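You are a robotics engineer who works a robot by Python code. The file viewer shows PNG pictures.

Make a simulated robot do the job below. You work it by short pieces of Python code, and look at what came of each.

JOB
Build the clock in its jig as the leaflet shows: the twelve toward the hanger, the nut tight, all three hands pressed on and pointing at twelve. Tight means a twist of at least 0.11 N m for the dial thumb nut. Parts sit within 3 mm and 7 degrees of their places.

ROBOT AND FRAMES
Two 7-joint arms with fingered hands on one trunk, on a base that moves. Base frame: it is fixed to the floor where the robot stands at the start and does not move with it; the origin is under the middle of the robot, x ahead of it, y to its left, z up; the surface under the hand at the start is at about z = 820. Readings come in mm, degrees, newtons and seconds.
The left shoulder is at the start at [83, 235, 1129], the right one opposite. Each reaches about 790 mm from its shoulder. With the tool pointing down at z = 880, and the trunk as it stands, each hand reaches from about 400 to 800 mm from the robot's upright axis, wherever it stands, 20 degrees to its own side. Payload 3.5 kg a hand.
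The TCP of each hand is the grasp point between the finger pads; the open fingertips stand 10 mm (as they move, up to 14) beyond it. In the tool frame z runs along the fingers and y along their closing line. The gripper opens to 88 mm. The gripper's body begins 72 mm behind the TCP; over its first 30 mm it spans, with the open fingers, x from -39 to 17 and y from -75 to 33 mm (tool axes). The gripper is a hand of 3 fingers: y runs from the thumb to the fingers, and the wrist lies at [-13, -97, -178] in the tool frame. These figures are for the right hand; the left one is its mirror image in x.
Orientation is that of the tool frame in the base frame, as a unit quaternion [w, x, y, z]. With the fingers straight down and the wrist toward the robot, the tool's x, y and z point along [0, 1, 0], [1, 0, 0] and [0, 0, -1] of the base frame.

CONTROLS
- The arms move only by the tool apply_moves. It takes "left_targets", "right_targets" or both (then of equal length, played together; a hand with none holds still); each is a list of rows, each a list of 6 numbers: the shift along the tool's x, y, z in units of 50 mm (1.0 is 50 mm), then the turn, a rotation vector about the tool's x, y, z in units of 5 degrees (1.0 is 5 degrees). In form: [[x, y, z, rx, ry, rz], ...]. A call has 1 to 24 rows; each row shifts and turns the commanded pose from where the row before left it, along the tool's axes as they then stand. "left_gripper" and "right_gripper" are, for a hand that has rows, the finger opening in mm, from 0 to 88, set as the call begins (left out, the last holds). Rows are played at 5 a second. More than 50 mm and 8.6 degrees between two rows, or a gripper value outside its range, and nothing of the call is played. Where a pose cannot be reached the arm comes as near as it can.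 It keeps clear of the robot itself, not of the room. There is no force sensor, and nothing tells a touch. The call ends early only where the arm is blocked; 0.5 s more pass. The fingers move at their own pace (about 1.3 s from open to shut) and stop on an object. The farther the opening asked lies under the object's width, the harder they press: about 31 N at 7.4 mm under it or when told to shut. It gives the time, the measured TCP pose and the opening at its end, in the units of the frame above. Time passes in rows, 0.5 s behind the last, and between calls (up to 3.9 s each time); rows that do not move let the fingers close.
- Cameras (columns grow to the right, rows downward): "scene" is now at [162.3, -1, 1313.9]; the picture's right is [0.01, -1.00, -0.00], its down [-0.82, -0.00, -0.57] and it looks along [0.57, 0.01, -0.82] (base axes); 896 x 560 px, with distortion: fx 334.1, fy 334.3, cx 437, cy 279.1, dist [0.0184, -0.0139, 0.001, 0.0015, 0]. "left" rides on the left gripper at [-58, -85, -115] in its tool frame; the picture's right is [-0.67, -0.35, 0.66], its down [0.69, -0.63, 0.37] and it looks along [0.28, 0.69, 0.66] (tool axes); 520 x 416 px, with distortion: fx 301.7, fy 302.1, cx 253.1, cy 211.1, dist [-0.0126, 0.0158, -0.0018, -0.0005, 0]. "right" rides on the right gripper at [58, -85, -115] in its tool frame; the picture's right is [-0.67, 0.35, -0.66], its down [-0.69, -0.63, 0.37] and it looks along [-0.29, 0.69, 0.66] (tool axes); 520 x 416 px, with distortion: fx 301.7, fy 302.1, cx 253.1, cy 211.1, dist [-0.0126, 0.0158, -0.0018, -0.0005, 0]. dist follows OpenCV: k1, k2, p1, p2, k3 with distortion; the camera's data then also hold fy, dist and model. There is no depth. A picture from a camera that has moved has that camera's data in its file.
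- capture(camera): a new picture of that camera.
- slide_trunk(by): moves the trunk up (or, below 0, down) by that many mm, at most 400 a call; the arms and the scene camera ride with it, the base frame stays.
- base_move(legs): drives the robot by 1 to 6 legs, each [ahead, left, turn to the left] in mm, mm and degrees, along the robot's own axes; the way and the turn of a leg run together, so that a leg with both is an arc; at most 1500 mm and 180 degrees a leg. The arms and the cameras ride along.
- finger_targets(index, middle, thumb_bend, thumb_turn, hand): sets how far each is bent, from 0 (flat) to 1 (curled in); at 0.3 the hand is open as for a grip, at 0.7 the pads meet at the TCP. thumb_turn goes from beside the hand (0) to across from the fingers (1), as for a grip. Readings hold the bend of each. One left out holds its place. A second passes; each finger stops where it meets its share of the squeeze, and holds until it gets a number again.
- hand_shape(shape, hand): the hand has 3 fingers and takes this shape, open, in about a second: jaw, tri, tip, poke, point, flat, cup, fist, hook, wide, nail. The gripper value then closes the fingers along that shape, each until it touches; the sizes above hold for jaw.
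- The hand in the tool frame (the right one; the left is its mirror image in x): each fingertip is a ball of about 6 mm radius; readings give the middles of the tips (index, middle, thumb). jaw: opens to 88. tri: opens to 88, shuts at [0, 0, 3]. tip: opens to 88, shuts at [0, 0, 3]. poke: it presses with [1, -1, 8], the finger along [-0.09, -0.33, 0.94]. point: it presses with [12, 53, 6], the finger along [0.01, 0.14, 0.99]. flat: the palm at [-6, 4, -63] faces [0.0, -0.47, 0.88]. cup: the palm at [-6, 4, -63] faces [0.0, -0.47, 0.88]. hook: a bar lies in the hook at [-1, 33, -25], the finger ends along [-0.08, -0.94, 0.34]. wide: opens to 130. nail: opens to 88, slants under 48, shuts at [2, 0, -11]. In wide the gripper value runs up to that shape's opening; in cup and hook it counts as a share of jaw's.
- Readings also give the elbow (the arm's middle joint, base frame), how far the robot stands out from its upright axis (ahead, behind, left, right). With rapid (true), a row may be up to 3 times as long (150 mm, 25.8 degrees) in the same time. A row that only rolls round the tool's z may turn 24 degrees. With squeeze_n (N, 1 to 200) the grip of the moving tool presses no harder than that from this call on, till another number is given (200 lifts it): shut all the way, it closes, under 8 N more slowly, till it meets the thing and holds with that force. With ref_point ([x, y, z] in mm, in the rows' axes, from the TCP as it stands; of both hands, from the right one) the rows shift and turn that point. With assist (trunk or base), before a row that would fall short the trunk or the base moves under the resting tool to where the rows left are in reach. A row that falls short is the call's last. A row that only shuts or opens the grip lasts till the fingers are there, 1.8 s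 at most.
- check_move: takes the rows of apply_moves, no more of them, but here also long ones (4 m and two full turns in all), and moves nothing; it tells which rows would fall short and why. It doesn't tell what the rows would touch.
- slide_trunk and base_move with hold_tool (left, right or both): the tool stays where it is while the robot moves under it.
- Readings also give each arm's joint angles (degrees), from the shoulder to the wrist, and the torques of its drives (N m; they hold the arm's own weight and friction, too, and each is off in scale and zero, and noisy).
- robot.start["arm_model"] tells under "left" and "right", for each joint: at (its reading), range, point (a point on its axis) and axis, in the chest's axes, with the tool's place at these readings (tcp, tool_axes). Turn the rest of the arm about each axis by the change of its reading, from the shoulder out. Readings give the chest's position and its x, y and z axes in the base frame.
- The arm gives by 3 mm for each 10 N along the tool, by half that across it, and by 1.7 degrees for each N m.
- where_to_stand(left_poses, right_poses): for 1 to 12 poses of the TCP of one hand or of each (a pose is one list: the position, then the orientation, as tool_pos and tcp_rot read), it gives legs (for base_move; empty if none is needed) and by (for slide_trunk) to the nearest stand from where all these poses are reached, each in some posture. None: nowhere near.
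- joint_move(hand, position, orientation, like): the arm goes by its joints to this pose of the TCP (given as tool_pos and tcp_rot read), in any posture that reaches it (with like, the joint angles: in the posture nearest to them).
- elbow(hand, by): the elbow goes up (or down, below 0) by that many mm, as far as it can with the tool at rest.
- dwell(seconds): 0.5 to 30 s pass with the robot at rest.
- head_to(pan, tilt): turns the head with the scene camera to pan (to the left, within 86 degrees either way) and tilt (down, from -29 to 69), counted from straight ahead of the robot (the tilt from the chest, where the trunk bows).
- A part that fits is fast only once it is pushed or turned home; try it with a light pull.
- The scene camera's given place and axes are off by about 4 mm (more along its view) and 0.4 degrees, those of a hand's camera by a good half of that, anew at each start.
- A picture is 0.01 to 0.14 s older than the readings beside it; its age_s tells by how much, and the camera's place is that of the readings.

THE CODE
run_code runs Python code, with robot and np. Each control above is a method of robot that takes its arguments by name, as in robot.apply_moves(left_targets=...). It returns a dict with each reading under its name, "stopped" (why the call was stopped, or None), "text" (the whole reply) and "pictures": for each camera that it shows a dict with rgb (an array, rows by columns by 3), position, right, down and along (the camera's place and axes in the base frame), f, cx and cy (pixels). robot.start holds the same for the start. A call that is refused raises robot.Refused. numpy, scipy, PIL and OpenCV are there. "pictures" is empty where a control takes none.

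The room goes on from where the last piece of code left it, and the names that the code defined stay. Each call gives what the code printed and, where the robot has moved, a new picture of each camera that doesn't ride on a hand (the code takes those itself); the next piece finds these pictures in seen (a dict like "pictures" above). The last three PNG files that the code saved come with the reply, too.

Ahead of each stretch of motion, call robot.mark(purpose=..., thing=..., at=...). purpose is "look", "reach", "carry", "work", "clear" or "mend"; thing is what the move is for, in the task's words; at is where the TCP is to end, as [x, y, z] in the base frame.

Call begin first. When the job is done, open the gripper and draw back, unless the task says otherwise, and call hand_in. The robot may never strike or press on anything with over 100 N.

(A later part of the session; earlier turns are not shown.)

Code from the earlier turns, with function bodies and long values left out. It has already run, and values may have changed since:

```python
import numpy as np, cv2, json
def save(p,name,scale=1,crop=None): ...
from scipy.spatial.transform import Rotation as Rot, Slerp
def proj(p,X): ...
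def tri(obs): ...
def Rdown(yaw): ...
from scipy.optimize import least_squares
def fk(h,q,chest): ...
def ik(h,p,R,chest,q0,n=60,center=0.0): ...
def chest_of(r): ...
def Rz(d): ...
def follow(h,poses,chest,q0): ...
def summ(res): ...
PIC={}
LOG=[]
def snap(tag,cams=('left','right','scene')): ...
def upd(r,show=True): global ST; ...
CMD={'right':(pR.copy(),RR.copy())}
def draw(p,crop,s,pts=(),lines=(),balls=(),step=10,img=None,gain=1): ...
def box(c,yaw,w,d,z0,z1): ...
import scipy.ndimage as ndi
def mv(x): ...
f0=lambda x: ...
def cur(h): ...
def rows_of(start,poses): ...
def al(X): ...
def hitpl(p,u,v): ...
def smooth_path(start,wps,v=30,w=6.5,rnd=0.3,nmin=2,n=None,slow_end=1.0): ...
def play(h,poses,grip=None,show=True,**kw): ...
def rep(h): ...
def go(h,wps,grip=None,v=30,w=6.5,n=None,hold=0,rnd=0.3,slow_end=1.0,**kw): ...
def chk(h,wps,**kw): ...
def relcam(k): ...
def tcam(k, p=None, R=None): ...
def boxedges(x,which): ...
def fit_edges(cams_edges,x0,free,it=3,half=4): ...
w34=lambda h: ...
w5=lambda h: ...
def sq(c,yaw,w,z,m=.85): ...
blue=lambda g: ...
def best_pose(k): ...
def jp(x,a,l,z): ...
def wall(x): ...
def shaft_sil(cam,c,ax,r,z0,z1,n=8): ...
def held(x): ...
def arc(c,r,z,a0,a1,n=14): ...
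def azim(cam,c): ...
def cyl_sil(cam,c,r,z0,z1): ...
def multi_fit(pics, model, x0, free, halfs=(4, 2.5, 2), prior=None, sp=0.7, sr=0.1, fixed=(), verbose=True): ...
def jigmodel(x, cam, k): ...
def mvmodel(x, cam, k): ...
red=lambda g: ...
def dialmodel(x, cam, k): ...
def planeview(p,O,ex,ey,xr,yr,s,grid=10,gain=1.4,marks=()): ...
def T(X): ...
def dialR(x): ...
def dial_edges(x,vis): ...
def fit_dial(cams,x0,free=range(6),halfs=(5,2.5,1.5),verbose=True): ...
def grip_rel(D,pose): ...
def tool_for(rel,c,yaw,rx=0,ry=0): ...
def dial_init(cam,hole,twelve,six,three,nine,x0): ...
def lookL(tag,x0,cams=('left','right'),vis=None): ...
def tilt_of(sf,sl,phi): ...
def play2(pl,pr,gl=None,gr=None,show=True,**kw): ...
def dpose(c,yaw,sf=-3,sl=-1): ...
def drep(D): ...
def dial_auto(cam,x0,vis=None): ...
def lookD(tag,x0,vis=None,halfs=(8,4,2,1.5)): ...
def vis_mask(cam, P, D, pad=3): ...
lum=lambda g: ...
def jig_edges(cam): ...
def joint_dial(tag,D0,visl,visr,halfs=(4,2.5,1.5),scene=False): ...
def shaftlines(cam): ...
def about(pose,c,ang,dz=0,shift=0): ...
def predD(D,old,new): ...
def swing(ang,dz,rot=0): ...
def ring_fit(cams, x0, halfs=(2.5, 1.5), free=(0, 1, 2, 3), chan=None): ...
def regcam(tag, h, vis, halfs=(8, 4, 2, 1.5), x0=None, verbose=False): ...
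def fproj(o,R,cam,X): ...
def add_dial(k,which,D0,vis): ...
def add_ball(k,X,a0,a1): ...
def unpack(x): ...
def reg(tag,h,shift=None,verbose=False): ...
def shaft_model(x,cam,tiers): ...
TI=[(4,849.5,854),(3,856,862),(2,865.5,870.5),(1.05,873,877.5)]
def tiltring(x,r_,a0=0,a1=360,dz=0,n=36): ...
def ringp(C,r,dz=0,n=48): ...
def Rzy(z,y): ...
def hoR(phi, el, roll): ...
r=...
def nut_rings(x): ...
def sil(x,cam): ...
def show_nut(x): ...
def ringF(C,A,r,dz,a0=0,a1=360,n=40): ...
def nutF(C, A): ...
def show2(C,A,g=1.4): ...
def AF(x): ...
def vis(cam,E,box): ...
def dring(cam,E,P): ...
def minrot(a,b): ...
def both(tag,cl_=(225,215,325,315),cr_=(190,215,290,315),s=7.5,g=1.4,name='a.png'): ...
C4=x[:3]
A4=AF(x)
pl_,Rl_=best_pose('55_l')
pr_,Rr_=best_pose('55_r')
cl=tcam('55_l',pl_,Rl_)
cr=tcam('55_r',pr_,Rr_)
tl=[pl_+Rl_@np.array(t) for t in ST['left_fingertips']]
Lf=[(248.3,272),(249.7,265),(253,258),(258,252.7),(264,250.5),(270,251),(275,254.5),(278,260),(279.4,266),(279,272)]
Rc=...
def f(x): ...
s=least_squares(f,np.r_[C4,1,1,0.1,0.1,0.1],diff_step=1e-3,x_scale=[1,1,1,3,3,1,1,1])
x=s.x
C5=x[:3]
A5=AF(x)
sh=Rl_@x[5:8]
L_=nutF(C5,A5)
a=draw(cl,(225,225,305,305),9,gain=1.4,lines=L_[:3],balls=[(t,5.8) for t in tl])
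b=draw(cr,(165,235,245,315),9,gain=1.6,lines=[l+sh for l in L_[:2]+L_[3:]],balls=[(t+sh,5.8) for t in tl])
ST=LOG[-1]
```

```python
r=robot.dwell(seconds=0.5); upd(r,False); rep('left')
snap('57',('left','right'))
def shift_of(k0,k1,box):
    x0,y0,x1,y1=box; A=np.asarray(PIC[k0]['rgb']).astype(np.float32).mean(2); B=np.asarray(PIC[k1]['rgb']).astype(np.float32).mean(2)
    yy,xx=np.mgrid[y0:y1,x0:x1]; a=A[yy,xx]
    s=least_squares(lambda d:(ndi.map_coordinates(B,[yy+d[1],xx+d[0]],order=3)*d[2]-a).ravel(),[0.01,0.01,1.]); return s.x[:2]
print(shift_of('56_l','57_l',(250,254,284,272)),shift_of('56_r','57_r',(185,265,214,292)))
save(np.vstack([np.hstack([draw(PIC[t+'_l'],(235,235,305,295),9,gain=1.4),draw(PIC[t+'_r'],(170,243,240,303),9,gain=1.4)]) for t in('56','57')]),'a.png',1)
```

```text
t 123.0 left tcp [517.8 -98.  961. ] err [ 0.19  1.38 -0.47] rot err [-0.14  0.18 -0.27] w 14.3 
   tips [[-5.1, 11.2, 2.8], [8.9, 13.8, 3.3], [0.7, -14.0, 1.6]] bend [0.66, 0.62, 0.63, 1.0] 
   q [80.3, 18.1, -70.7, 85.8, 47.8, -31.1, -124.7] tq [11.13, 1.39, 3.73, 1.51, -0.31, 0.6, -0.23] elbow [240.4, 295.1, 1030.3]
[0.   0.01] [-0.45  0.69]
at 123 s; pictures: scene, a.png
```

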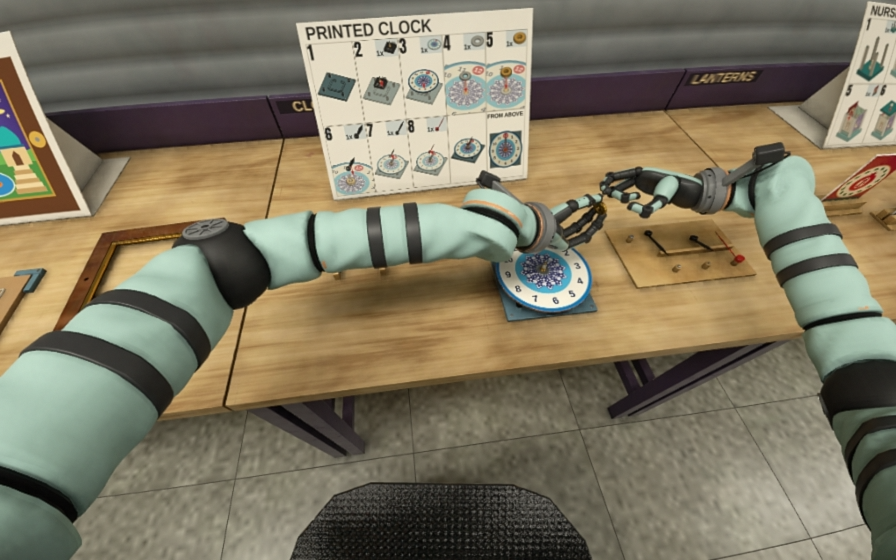

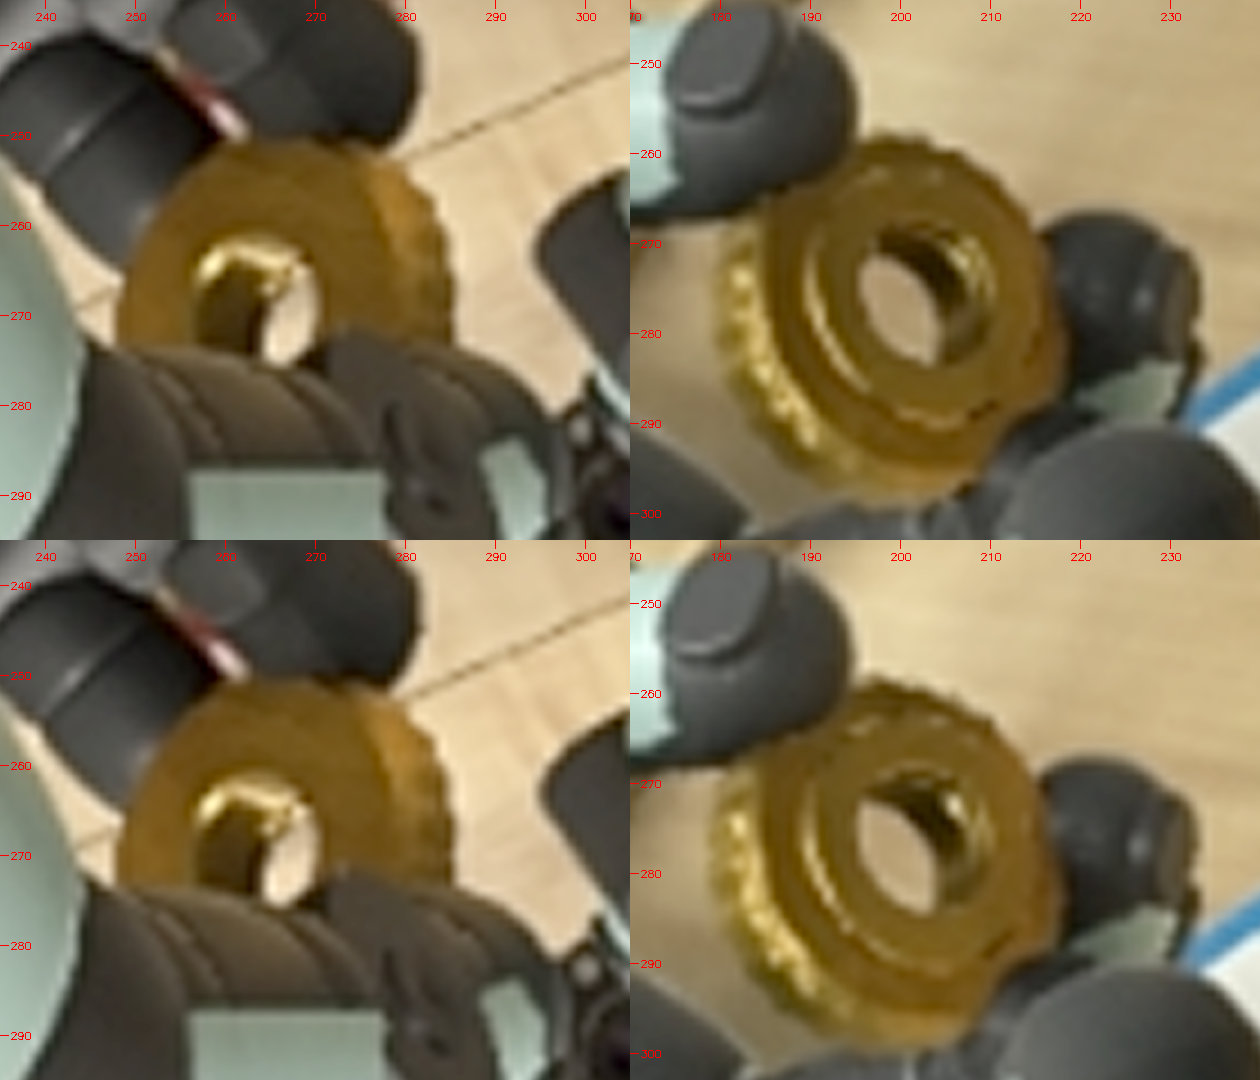

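```python
ch=chest_of(ST); qL=np.array(ST['left_joint angles']); qR=np.array(ST['right_joint angles'])
NL=np.array([5.5,-0.1,2.8]); SHv=np.array([472.9,-56.2,0.])
Rg=Rdown(20); pg=SHv+[0,0,893]-Rg@NL
qg=ik('left',pg,Rg,ch,[93,1,-77,69,73,-100,121])[0]; print(qg)
Rs=[fk('left',qL+(qg-qL)*s,ch)[1] for s in (0.25,0.5,0.75)]
p0=CMD['left'][0]
wl=[(p0+(pg+[0,0,25]-p0)*s,R_) for s,R_ in zip((.3,.6,.9),Rs)]+[(pg,Rg)]
pl=smooth_path(CMD['left'],wl,v=12,w=8.3); print(len(pl),np.abs(np.array(rows_of(CMD['left'],pl)))[:,3:].max())
b=follow('left',pl,ch,qL); print(summ(b),b[-1][0].round())
for (x_,A),r in list(zip(pl,b))[::3]: print(x_.round(),'knuckle',(x_+A@[0,45,-40]).round(),'cam',(x_+A@[-58,-85,-115]).round(),'wrist',(x_+A@[13,-97,-178]).round(),r[0].round(),r[4].round())
# right: along the way to the hour hand
ph=np.array([637,-322,900.]); Rh=Rdown(-57)
for s in (0,.2,.35,.5,.65):
    R_=Slerp([0,1],Rot.from_matrix([CMD['right'][1],Rh]))(s).as_matrix()
    for P in ([570,-170,920],[590,-190,900],[600,-130,900]):
        c=tcam('57_r',np.array(P,float),R_); d=SHv+[0,0,860]-c['position']
        print(s,P,proj(c,SHv+[0,0,860]).round(),'dist',np.linalg.norm(d).round(),'elev',np.degrees(np.arcsin(-d[2]/np.linalg.norm(d))).round(),'az',np.degrees(np.arctan2(-d[1],-d[0])).round())
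save(PIC['57_r']['rgb'],'a.png',1.5)
```

```text
[  96.76   -0.3   -73.93   67.17   79.26 -107.54  126.56]
33 1.3531696659886545
(e0 m24 s0.29 z1055) [ 103.    1.  -82.   67.   85. -101.  128.]
[517. -99. 961.] knuckle [488. -87. 910.] cam [ 474.   43. 1003.] wrist [ 379.   39. 1018.] [  89.   20.  -82.   85.   37.  -25. -103.] [ 253.  291. 1073.]
[512. -95. 957.] knuckle [470. -98. 914.] cam [448.  41. 993.] wrist [ 364.   20. 1034.] [ 87.  18. -77.  88.  43. -40. -84.] [ 252.  284. 1062.]
[508. -91. 952.] knuckle [ 458. -110.  924.] cam [424.  33. 990.] wrist [ 359.    3. 1054.] [ 86.  15. -71.  88.  51. -52. -67.] [ 253.  270. 1055.]
[503. -86. 947.] knuckle [ 455. -121.  935.] cam [399.  19. 990.] wrist [ 360.  -13. 1071.] [ 87.  12. -69.  87.  57. -62. -45.] [ 256.  255. 1059.]
[498. -82. 943.] knuckle [ 462. -130.  945.] cam [376.  -3. 993.] wrist [ 362.  -30. 1084.] [ 91.  10. -70.  84.  61. -69. -21.] [ 260.  239. 1074.]
[493. -78. 938.] knuckle [ 474. -133.  953.] cam [ 362.  -28. 1002.] wrist [ 371.  -42. 1096.] [ 95.   8. -71.  79.  68. -73.   1.] [ 264.  225. 1094.]
[488. -73. 934.] knuckle [ 489. -128.  958.] cam [ 354.  -57. 1008.] wrist [ 376.  -52. 1101.] [ 98.   7. -74.  76.  72. -77.  24.] [ 265.  213. 1109.]
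[483. -69. 929.] knuckle [ 504. -116.  959.] cam [ 356.  -86. 1015.] wrist [ 380.  -60. 1104.] [101.   6. -75.  73.  76. -83.  47.] [ 265.  203. 1119.]
[479. -65. 922.] knuckle [516. -98. 957.] cam [ 368. -110. 1019.] wrist [ 384.  -64. 1102.] [102.   5. -77.  71.  80. -87.  70.] [ 265.  196. 1124.]
[477. -63. 911.] knuckle [521. -76. 950.] cam [ 385. -130. 1015.] wrist [ 381.  -71. 1090.] [103.   4. -79.  70.  81. -93.  95.] [ 264.  189. 1122.]
[475. -62. 900.] knuckle [519. -53. 940.] cam [ 407. -143. 1011.] wrist [ 379.  -80. 1078.] [103.   2. -81.  68.  83. -99. 120.] [ 262.  180. 1118.]
0 [570, -170, 920] [161. 325.] dist 305.0 elev 29.0 az -65.0
0 [590, -190, 900] [126. 319.] dist 320.0 elev 24.0 az -63.0
0 [600, -130, 900] [122. 377.] dist 278.0 elev 28.0 az -54.0
0.2 [570, -170, 920] [111. 344.] dist 291.0 elev 39.0 az -67.0
0.2 [590, -190, 900] [ 63. 350.] dist 300.0 elev 33.0 az -65.0
0.2 [600, -130, 900] [ 84. 415.] dist 262.0 elev 39.0 az -55.0
0.35 [570, -170, 920] [ 71. 371.] dist 276.0 elev 47.0 az -67.0
0.35 [590, -190, 900] [  9. 392.] dist 282.0 elev 40.0 az -64.0
0.35 [600, -130, 900] [ 60. 458.] dist 248.0 elev 47.0 az -52.0
0.5 [570, -170, 920] [ 30. 414.] dist 259.0 elev 55.0 az -63.0
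0.5 [590, -190, 900] [-55. 463.] dist 261.0 elev 47.0 az -60.0
0.5 [600, -130, 900] [ 44. 515.] dist 234.0 elev 55.0 az -44.0
0.65 [570, -170, 920] [-11. 480.] dist 241.0 elev 61.0 az -54.0
0.65 [590, -190, 900] [-138.  593.] dist 240.0 elev 53.0 az -52.0
0.65 [600, -130, 900] [ 43. 585.] dist 222.0 elev 60.0 az -28.0
at 123 s; pictures: a.png
```

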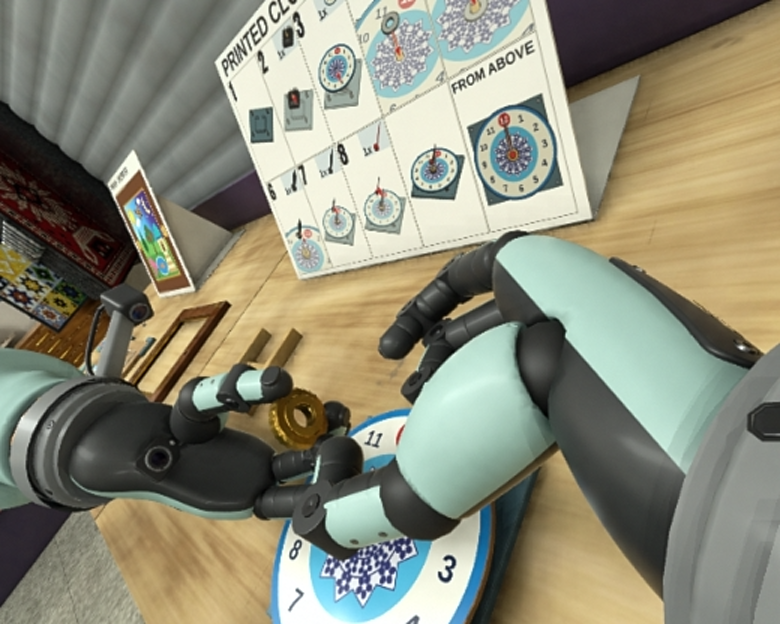

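```python
pl=smooth_path(CMD['left'],wl,n=24)
Rv=Slerp([0,1],Rot.from_matrix([CMD['right'][1],Rh]))(0.06).as_matrix(); Pv=np.array([578,-152,908.])
pr=smooth_path(CMD['right'],[(np.array([568,-152,945.]),Slerp([0,1],Rot.from_matrix([CMD['right'][1],Rv]))(0.5).as_matrix()),(Pv,Rv)],n=10); pr=pr+[pr[-1]]*14
t=robot.check_move(left_targets=rows_of(CMD['left'],pl),right_targets=rows_of(CMD['right'],pr))['text']; print(t)
print(np.linalg.norm(np.array(rows_of(CMD['left'],pl))[:,3:],axis=1).max()*5)
if t.startswith('every row'):
    robot.mark(purpose='carry',thing='dial thumb nut',at=list(pg))
    play2(pl,pr,rapid=True)
    snap('58'); save(np.hstack([PIC['58_l']['rgb'],PIC['58_r']['rgb']]),'a.png',1.6)
```

```text
every row is in reach
left fingertips at the last pose, as now bent (base frame): [[487.0, -62.0, 893.0], [485.0, -48.0, 892.0], [462.0, -66.0, 894.0]]
right fingertips at the last pose, as now bent (base frame): [[602.0, -147.0, 903.0], [598.0, -188.0, 909.0], [564.0, -175.0, 916.0]]
10.201086547053066
t 128.3 left tcp [475.3 -61.1 895.3] err [ 0.42  0.23 -0.5 ] rot err [-0.13 -0.19  0.2 ] w 14.2 
   tips [[-5.6, 10.9, 3.1], [8.9, 13.8, 3.3], [0.7, -14.0, 1.6]] bend [0.66, 0.62, 0.63, 1.0] 
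   q [92.1, -1.4, -67.7, 68.6, 74.8, -113.5, 126.4] tq [10.62, 1.37, 3.12, 1.24, -0.47, 0.1, -0.12] elbow [254.1, 180.0, 1068.7]
t 128.3 right tcp [ 577.4 -153.4  904.9] err [-0.6 -1.4 -3.1] rot err [ 0.25  0.31 -0.38] w 35.3 
   tips [[1.5, 23.5, -9.4], [-7.7, -2.5, -39.8], [1.1, -24.8, -10.4]] bend [0.62, 0.93, 0.41, 1.0] 
   q [48.1, 45.0, -6.6, 48.6, 146.1, -104.2, 39.9] tq [12.99, 9.28, 3.33, 3.43, 0.55, 0.28, -0.03] elbow [313.1, -349.3, 972.9]
at 128 s; pictures: scene, a.png
```

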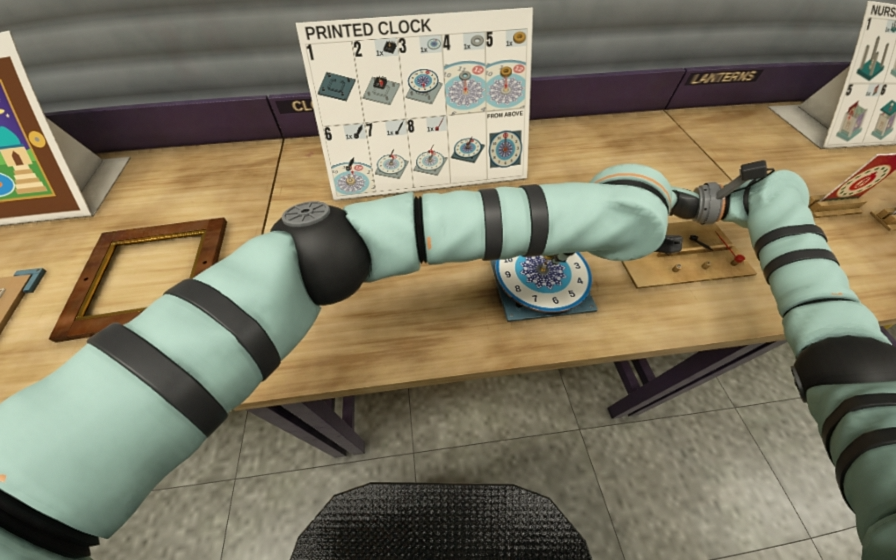

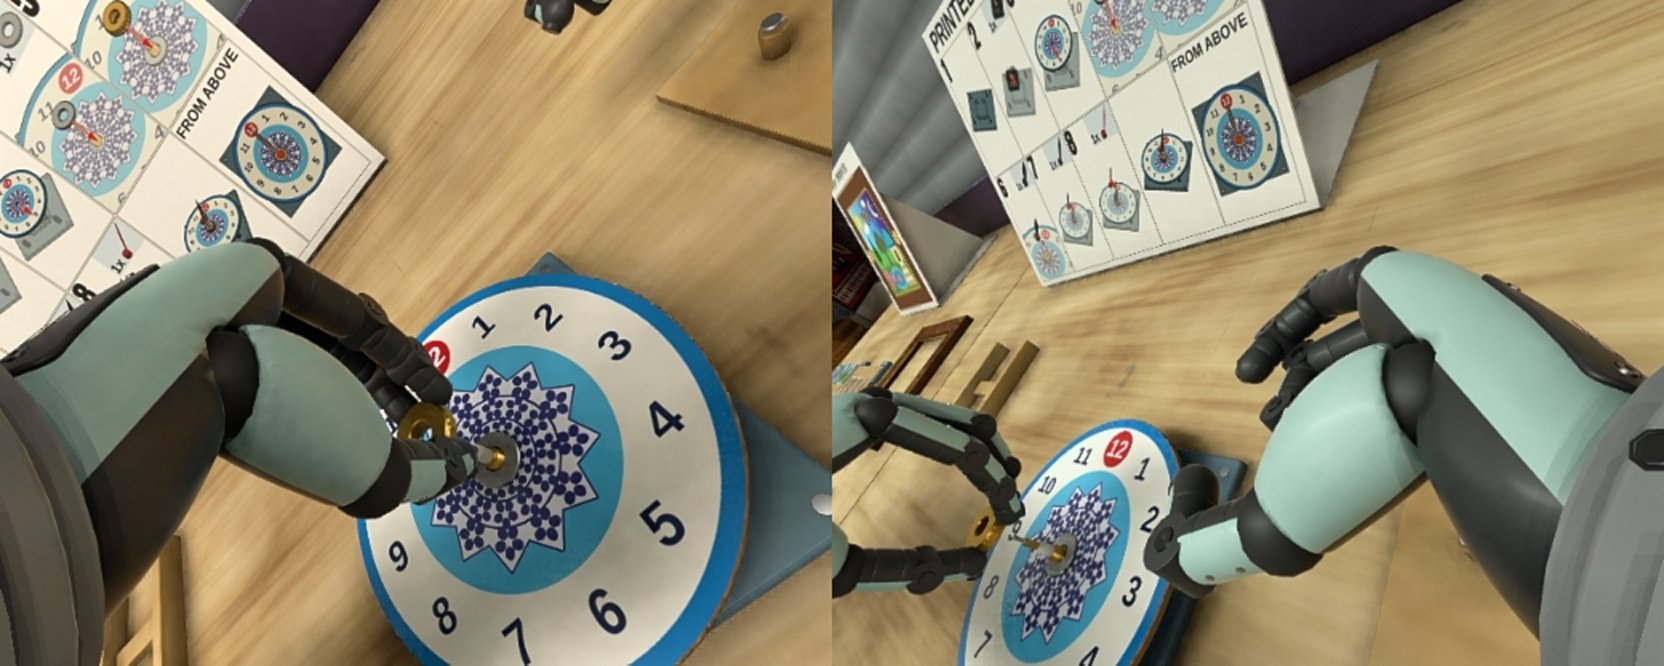

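```python
gl=reg('58','left'); gr=reg('58','right'); print(gl['D'],gr['D'],gl['tool'][0]-CMD['left'][0])
print(TI)
pt,Rt=gl['tool']; Cn=pt+Rt@NL; An=Rt@minrot([0,0,1],[0.05,-0.01,1])@np.diag([1,-1,-1.]); print(Cn,An[:,2])
def shaftl(cam): return shaft_model(SHv,cam,[(4,849.3,854.7),(3,854.7,863.8),(2,863.8,871.6),(1.05,871.6,878.2)])
ax=np.array([SHv+[0,0,848],SHv+[0,0,905]])
a=draw(gl,(240,240,330,310),9,gain=1.3,lines=nutF(Cn,An)[:3]+shaftl(gl)+[ax]); b=draw(gr,(72,305,162,375),9,gain=1.3,lines=nutF(Cn,An)[:3]+shaftl(gr)+[ax])
save(np.hstack([a,b]),'a.png',1)
save(np.hstack([draw(gl,(240,240,330,310),9,gain=1.3),draw(gr,(72,305,162,375),9,gain=1.3)]),'b.png',1)
```

```text
[473.45 -57.08 847.78  -0.04  -0.04  24.36] [474.59 -56.42 848.76   0.14  -0.11  24.08] [-0.47 -0.25 -0.3 ]
[(4, 849.5, 854), (3, 856, 862), (2, 865.5, 870.5), (1.05, 873, 877.5)]
[472.43 -56.46 892.68] [ 0.02 -0.04  1.  ]
at 128 s; pictures: a.png, b.png
```

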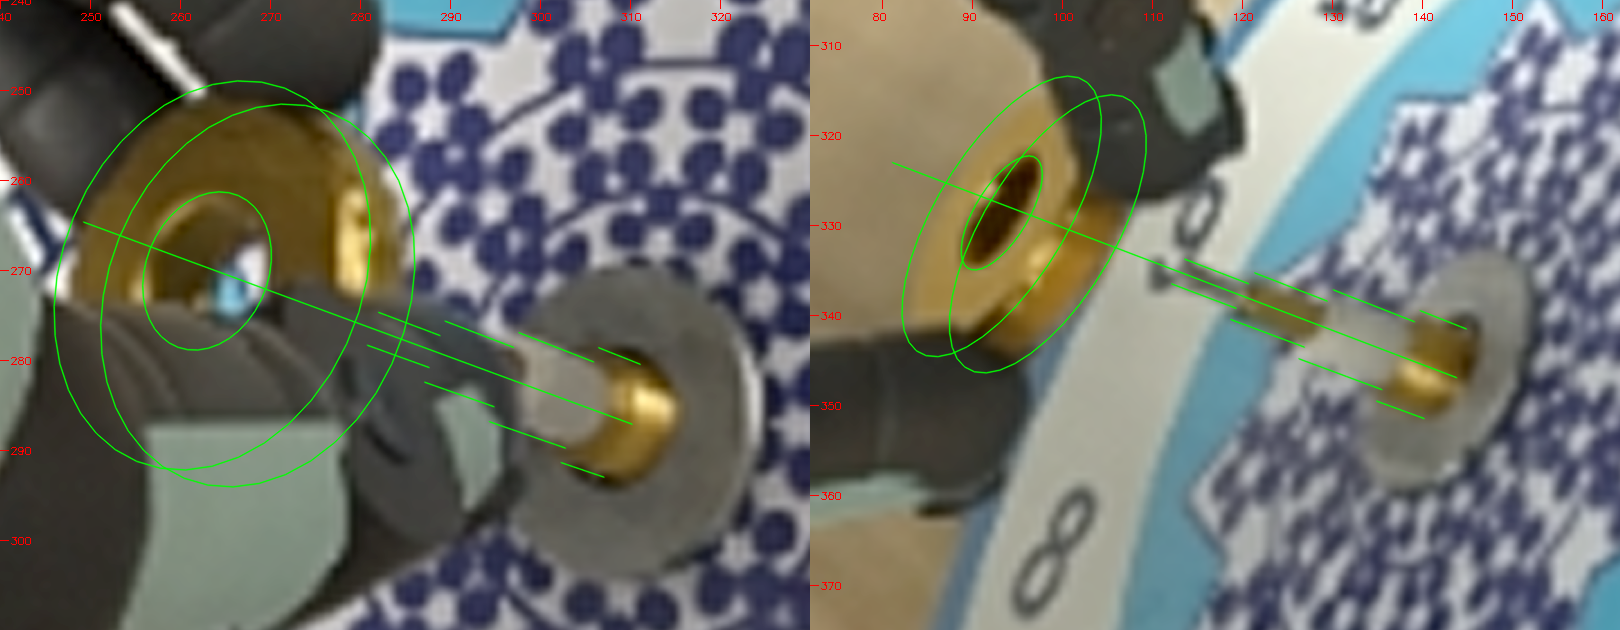

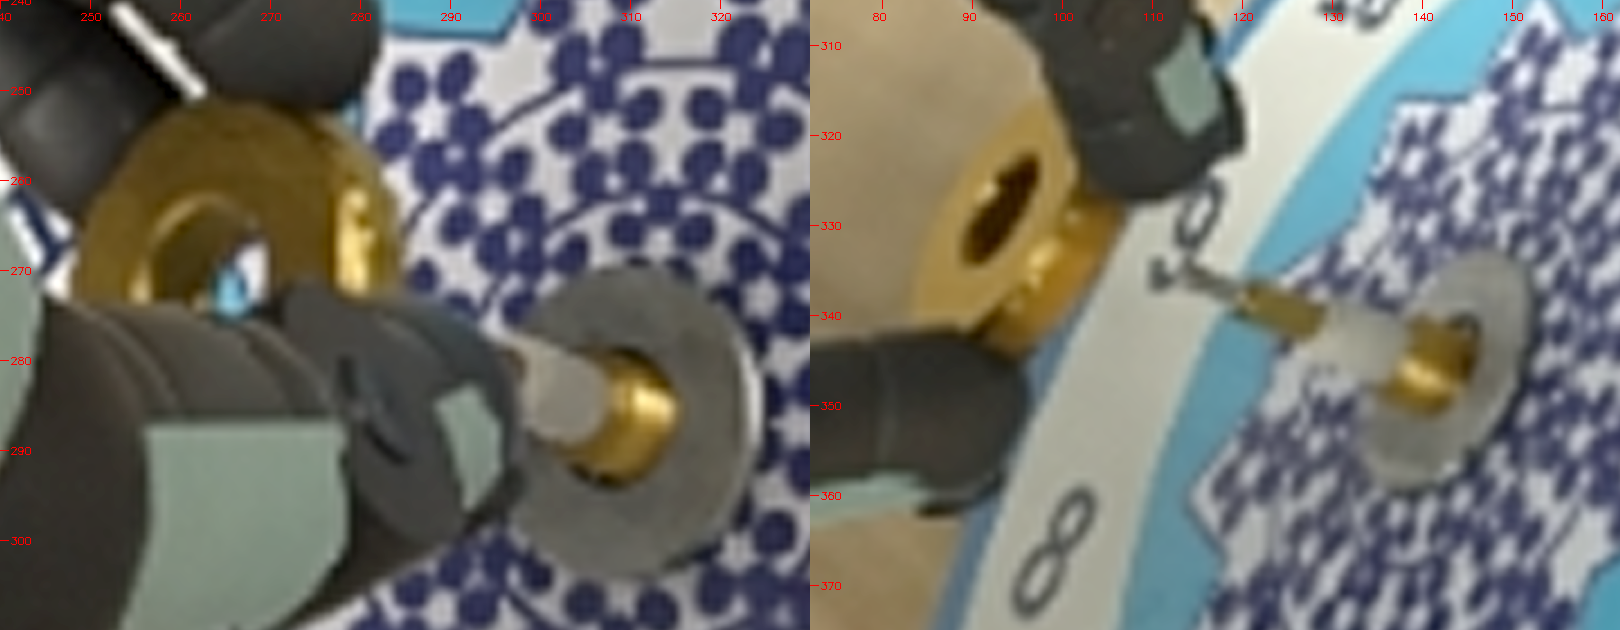

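```python
X,res=tri([(gl,263.3,269.3),(gr,93.3,328.2)]); print(X,res)
Cn=X-2.5*An[:,2]; pc,Rc_=CMD['left']; OFF=pt-pc; NL=Rt.T@(Cn-pt); print(NL,OFF)
Rg=minrot(An[:,2]*[.7,.7,1],[0,0,1])@Rc_
def Lpose(z,yawd=0,Rb=None,G=None):
    R_=Rz(yawd)@(Rg if Rb is None else Rb); return (SHv+[0,0,z]-R_@(NL if G is None else G)-OFF,R_)
robot.mark(purpose='carry',thing='dial thumb nut',at=list(Lpose(860.5)[0]))
go('left',[Lpose(885),Lpose(860.7)],v=6,slow_end=1.8)
snap('59',('left','right')); gl=reg('59','left'); gr=reg('59','right')
def nutview(gl,gr,Cn,name='a.png'):
    L_=nutF(Cn,np.eye(3))
    ul=proj(gl,Cn).ravel().astype(int); ur=proj(gr,Cn).ravel().astype(int)
    bl=(ul[0]-40,ul[1]-30,ul[0]+40,ul[1]+30); br=(ur[0]-32,ur[1]-24,ur[0]+32,ur[1]+24)
    save(np.vstack([np.hstack([draw(gl,bl,9,gain=1.3,lines=L_[:3]),draw(gr,br,11.25,gain=1.3,lines=L_[:3])]),np.hstack([draw(gl,bl,9,gain=1.3),draw(gr,br,11.25,gain=1.3)])]),name,1)
nutview(gl,gr,SHv+[0,0,860.7]); print(gl['tool'][0]-CMD['left'][0])
```

```text
[472.76 -56.85 895.03] [0.15, 0.15]
[5.14 0.06 2.95] [-0.47 -0.25 -0.3 ]
t 130.2 left tcp [475.2 -60.1 865.4] err [0.18 0.6  1.28] rot err [ 0.01  0.14 -0.05] w 12.7 
   tips [[-5.4, 10.8, 2.4], [10.4, 14.5, 3.1], [-1.0, -14.6, 2.5]] bend [0.66, 0.63, 0.65, 1.0] 
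   q [88.6, -1.4, -70.0, 68.6, 69.5, -108.1, 125.8] tq [10.57, 1.39, 3.12, 1.01, -0.58, 0.13, -0.21] elbow [250.0, 184.1, 1047.9]
[-0.15  0.12  0.49]
at 130 s; pictures: scene, a.png
```

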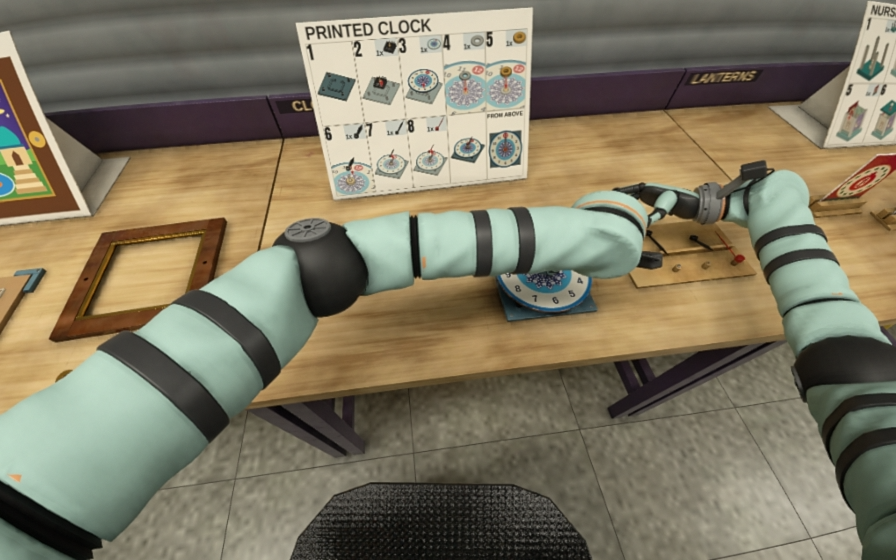

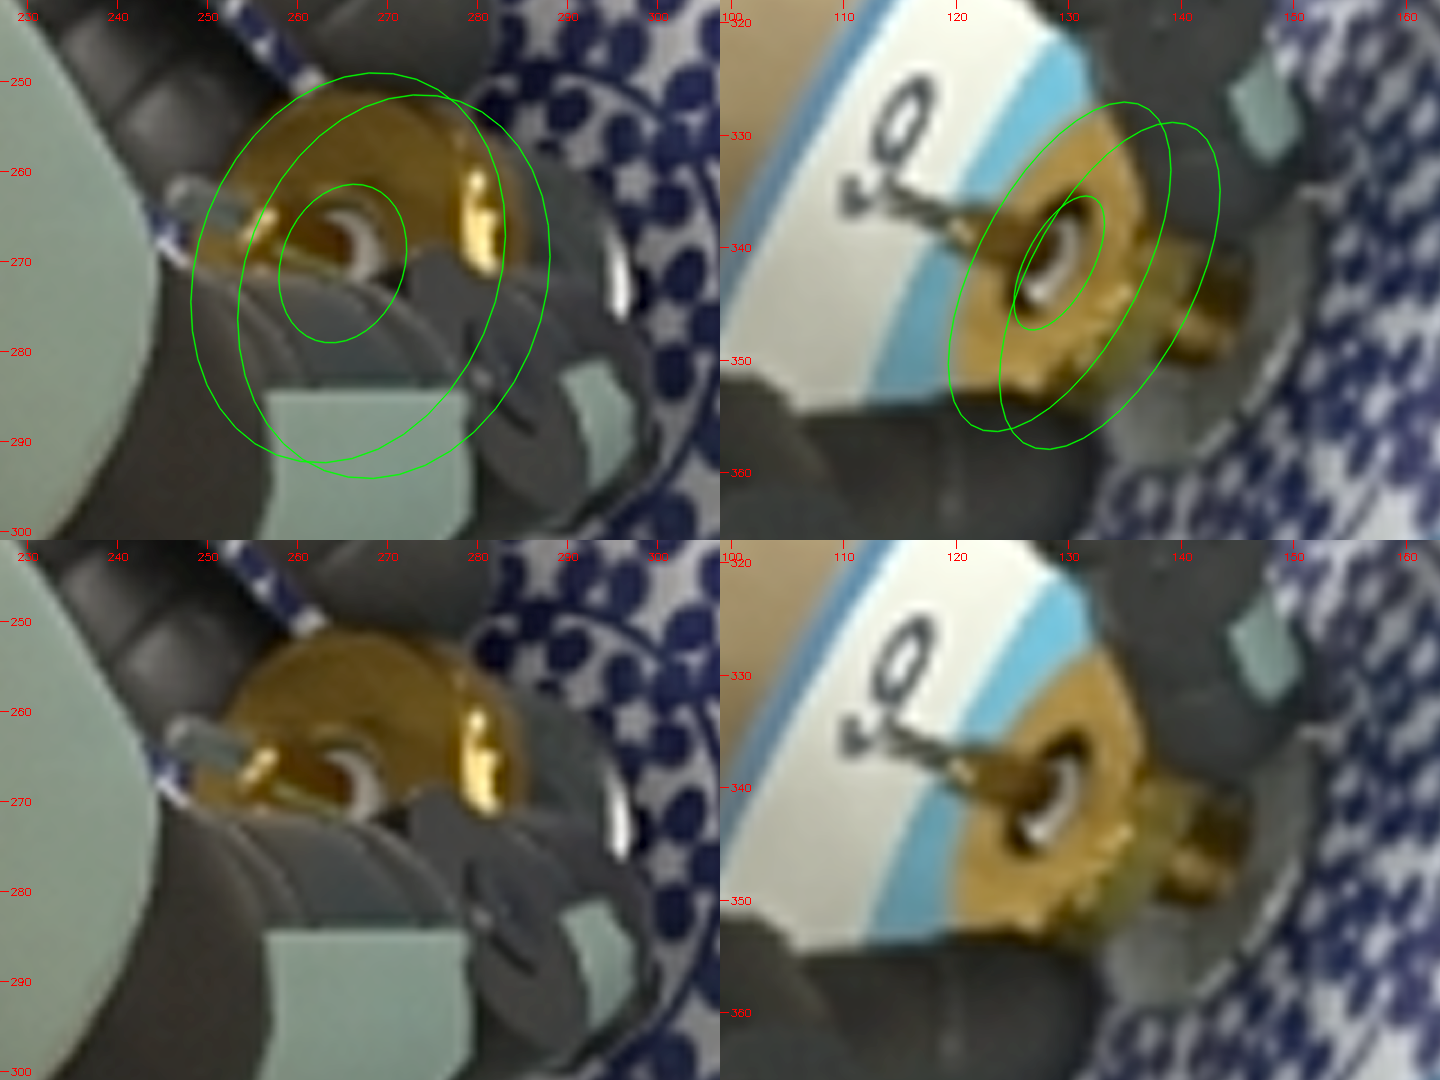

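```python
OFF=np.array([-0.25,0,0.2])
print(robot.check_move(left_targets=rows_of(CMD['left'],[Lpose(858,-a) for a in np.linspace(0,125,11)]))['text'])
robot.mark(purpose='work',thing='dial thumb nut',at=list(Lpose(858,-110)[0]))
play('left',[Lpose(859.6),Lpose(858.6),Lpose(858.0)])
snap('60',('left','right')); gl=reg('60','left'); gr=reg('60','right'); nutview(gl,gr,SHv+[0,0,859.2]); print(gl['tool'][0]-CMD['left'][0])
```

```text
every row is in reach
left fingertips at the last pose, as now bent (base frame): [[461.0, -64.0, 858.0], [474.0, -71.0, 858.0], [471.0, -41.0, 858.0]]
t 130.8 left tcp [474.5 -60.9 860.7] err [-0.3   0.06 -0.22] rot err [ 0.01  0.14 -0.05] w 12.7 
   tips [[-5.4, 10.8, 2.4], [10.4, 14.5, 3.1], [-1.0, -14.6, 2.5]] bend [0.66, 0.63, 0.65, 1.0] 
   q [88.3, -1.4, -70.3, 68.6, 69.1, -107.8, 125.8] tq [10.21, 2.02, 2.59, 1.26, -0.38, -0.09, -0.15] elbow [247.8, 185.2, 1049.2]
[ 0.23 -0.64  0.05]
at 131 s; pictures: scene, a.png
```

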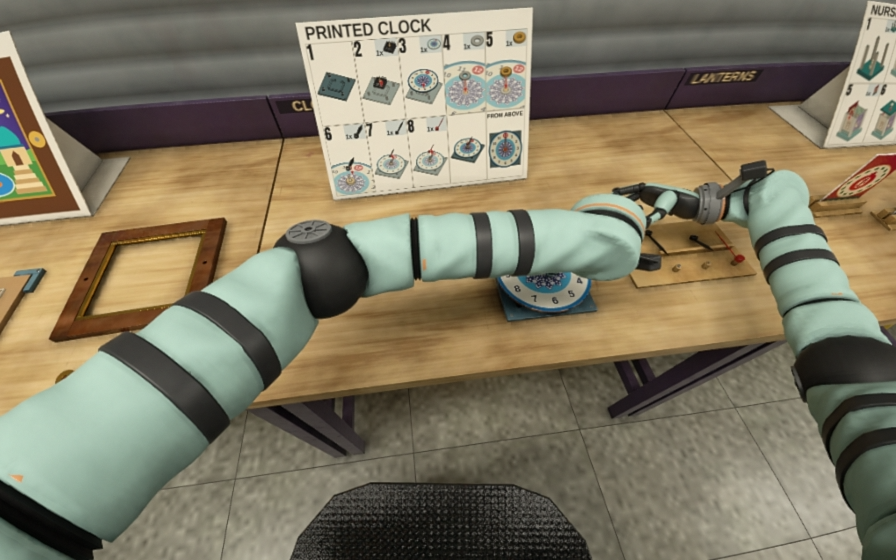

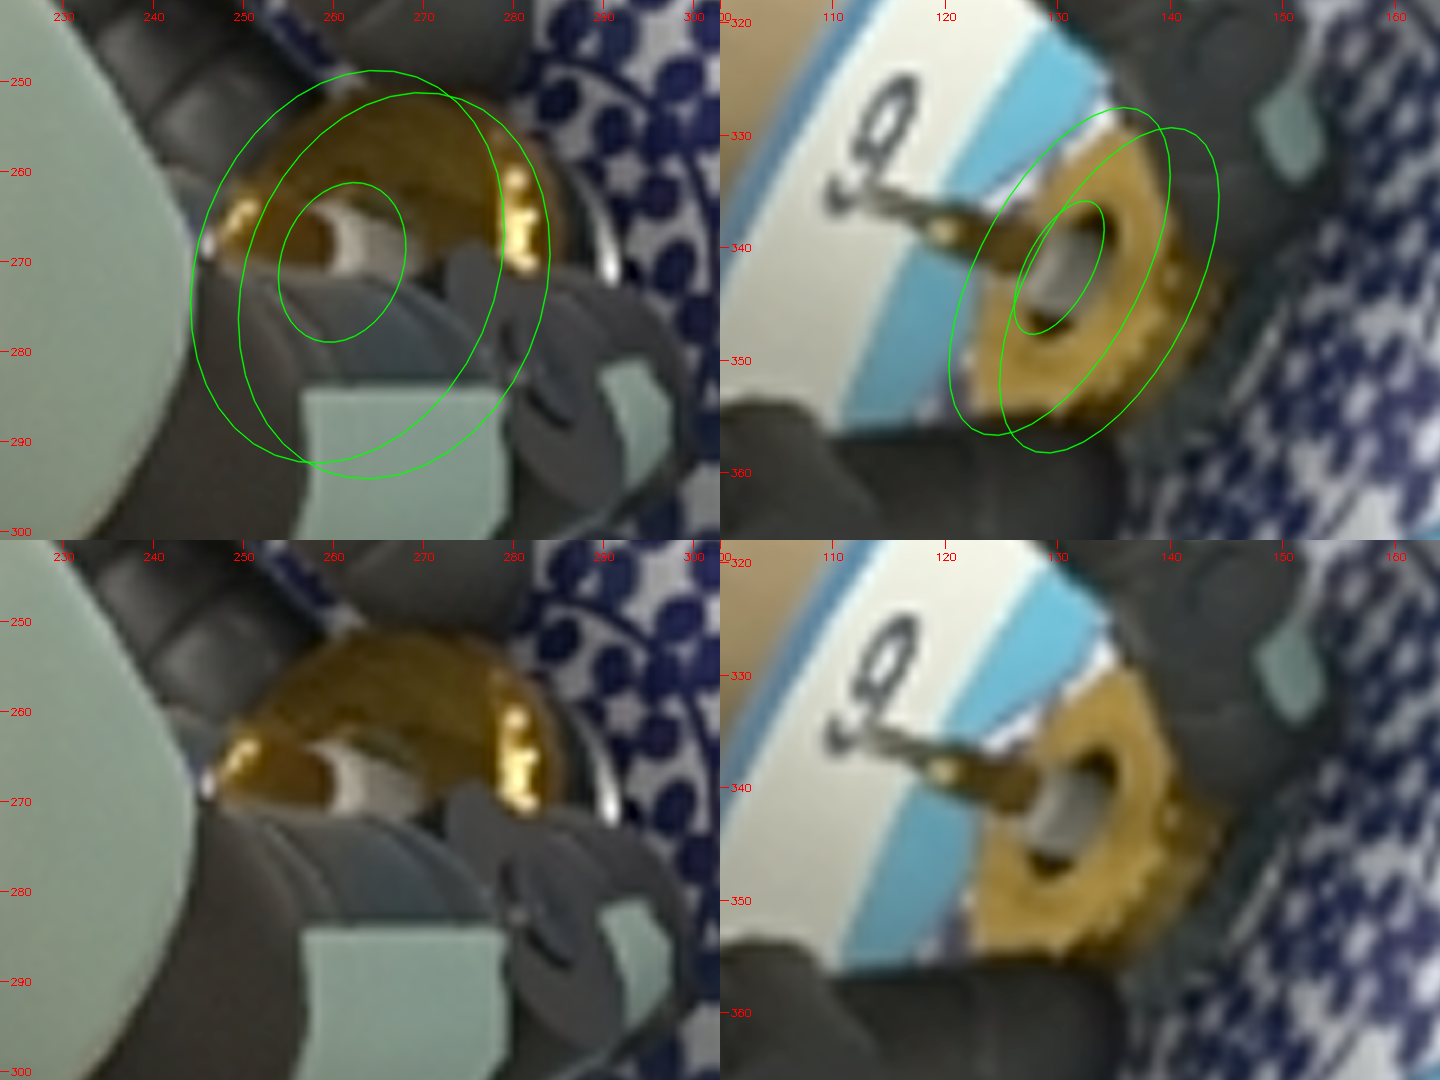

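```python
def nut_z(tag,hint=None,ref='60'):
    # height of the nut from the still right camera: sub-pixel fit of its top face
    return None
play('left',[Lpose(857.2),Lpose(856.4)])
snap('61',('left','right')); gl=reg('61','left'); gr=reg('61','right'); nutview(gl,gr,SHv+[0,0,856.4]); print(gl['tool'][0]-CMD['left'][0], shift_of('60_l','61_l',(262,253,284,262)),shift_of('60_r','61_r',(125,347,138,356)))
```

```text
t 131.5 left tcp [474.8 -60.5 859. ] err [-0.    0.46 -0.32] rot err [-0.12 -0.05  0.04] w 13.0 
   tips [[-5.4, 10.8, 2.4], [10.4, 14.5, 3.1], [-1.0, -14.6, 2.5]] bend [0.66, 0.63, 0.64, 1.0] 
   q [88.2, -1.6, -70.4, 68.2, 68.9, -107.4, 125.6] tq [9.18, 0.91, 2.88, 0.71, -0.28, 0.22, -0.23] elbow [247.8, 185.2, 1049.2]
[ 0.43 -0.89  1.02] [-0.93  0.18] [0.01 0.  ]
at 131 s; pictures: scene, a.png
```

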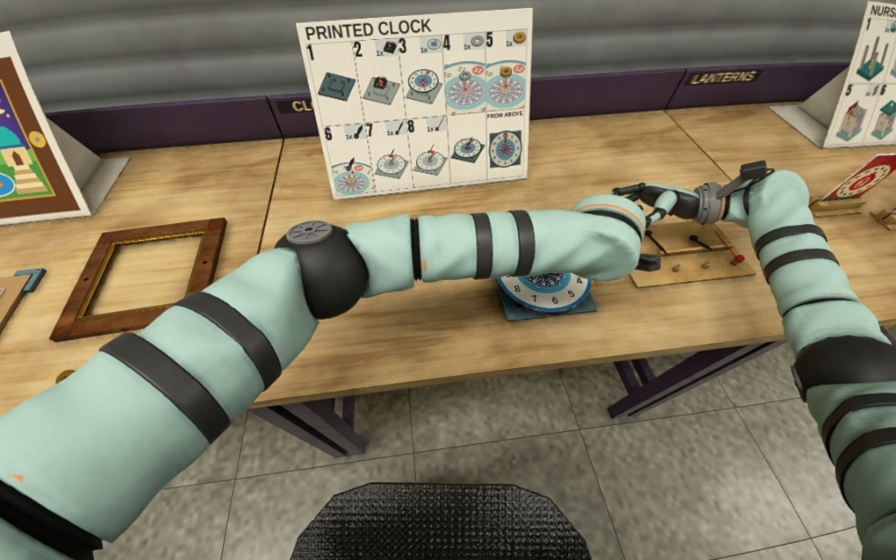

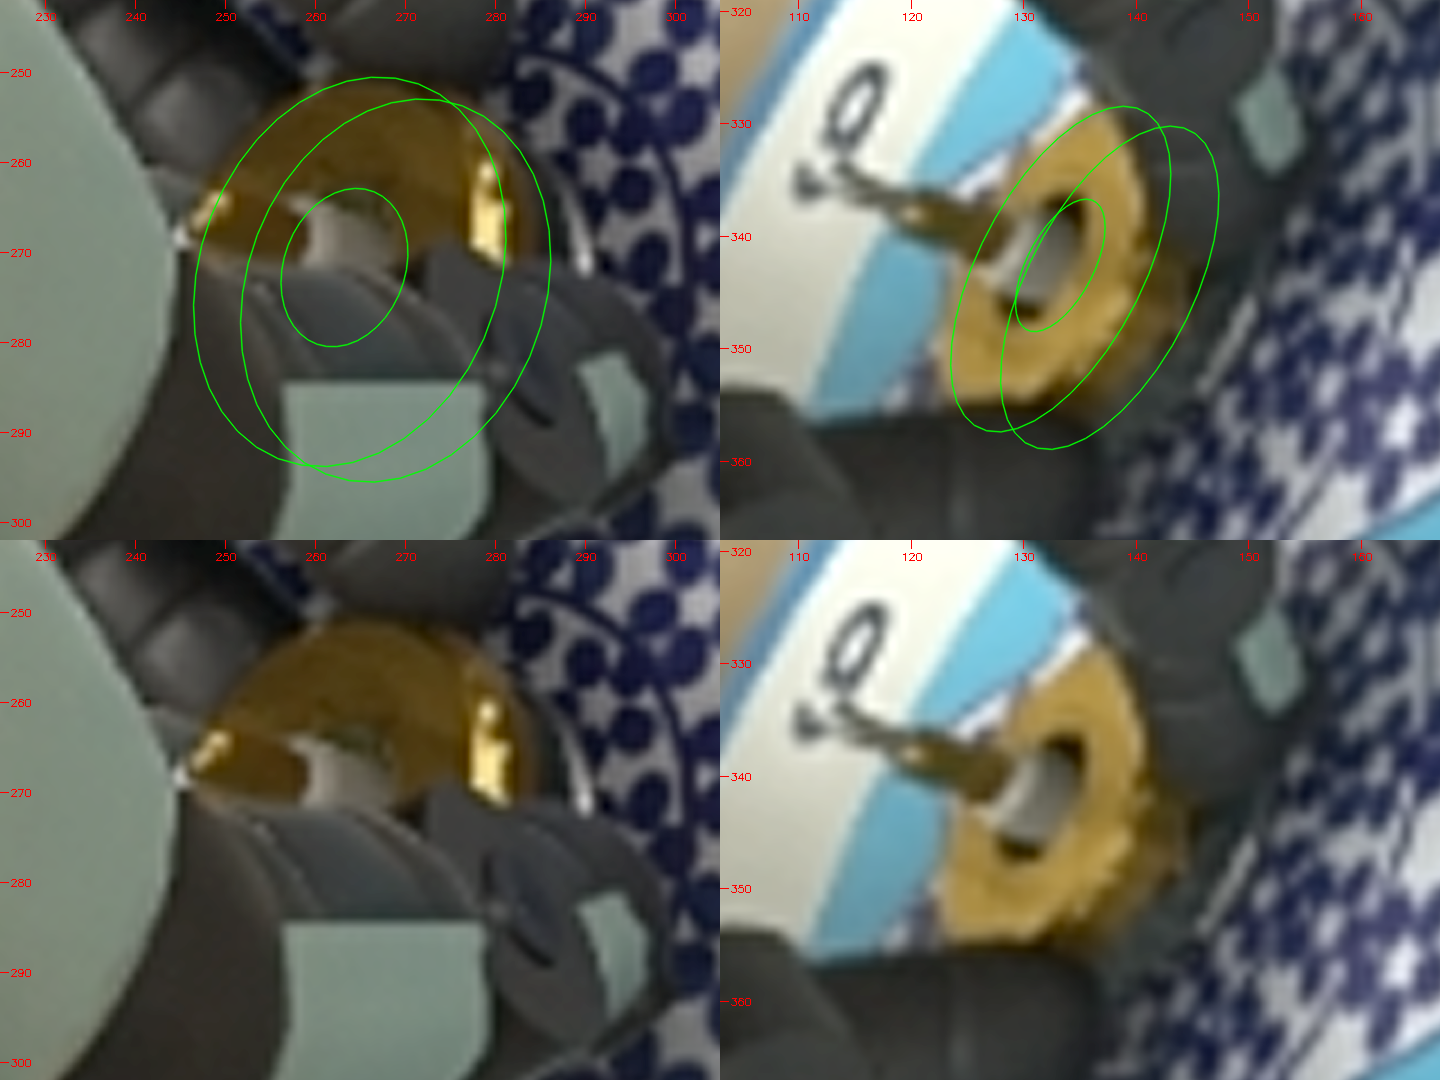

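```python
OFF=np.array([0.1,-0.4,0.2])
def prof(n,e=1.5):
    t=np.arange(n)+.5; v=np.minimum(1,np.minimum(t/e,(n-t)/e)); return np.cumsum(v)/v.sum()
robot.mark(purpose='work',thing='dial thumb nut',at=list(Lpose(856.4,-115)[0]))
play('left',[Lpose(856.8-.4*s,-115*s) for s in prof(16)])
snap('62',('left','right')); gl=reg('62','left'); gr=reg('62','right'); nutview(gl,gr,SHv+[0,0,858]); print(gl['tool'][0]-CMD['left'][0],gl['D'],gr['D'])
save(np.hstack([PIC['62_l']['rgb'],PIC['62_r']['rgb']]),'b.png',1.6)
```

```text
t 135.1 left tcp [467.5 -55.3 860.4] err [-0.29 -0.01  1.08] rot err [-0.48 -0.05 -0.26] w 14.8 
   tips [[-4.5, 10.0, 2.9], [8.3, 15.1, 4.1], [-1.7, -12.9, 2.0]] bend [0.67, 0.62, 0.63, 1.0] 
   q [86.0, 0.8, -54.2, 42.6, 119.7, -86.4, -35.8] tq [12.05, 1.94, 2.07, 1.46, -0.03, 0.65, -0.28] elbow [250.8, 201.7, 1043.7]
[-0.83 -0.25  0.31] [474.42 -56.71 848.2   -0.15   0.05  24.33] [474.27 -55.85 848.41   0.13  -0.07  24.27]
at 135 s; pictures: scene, a.png, b.png
```

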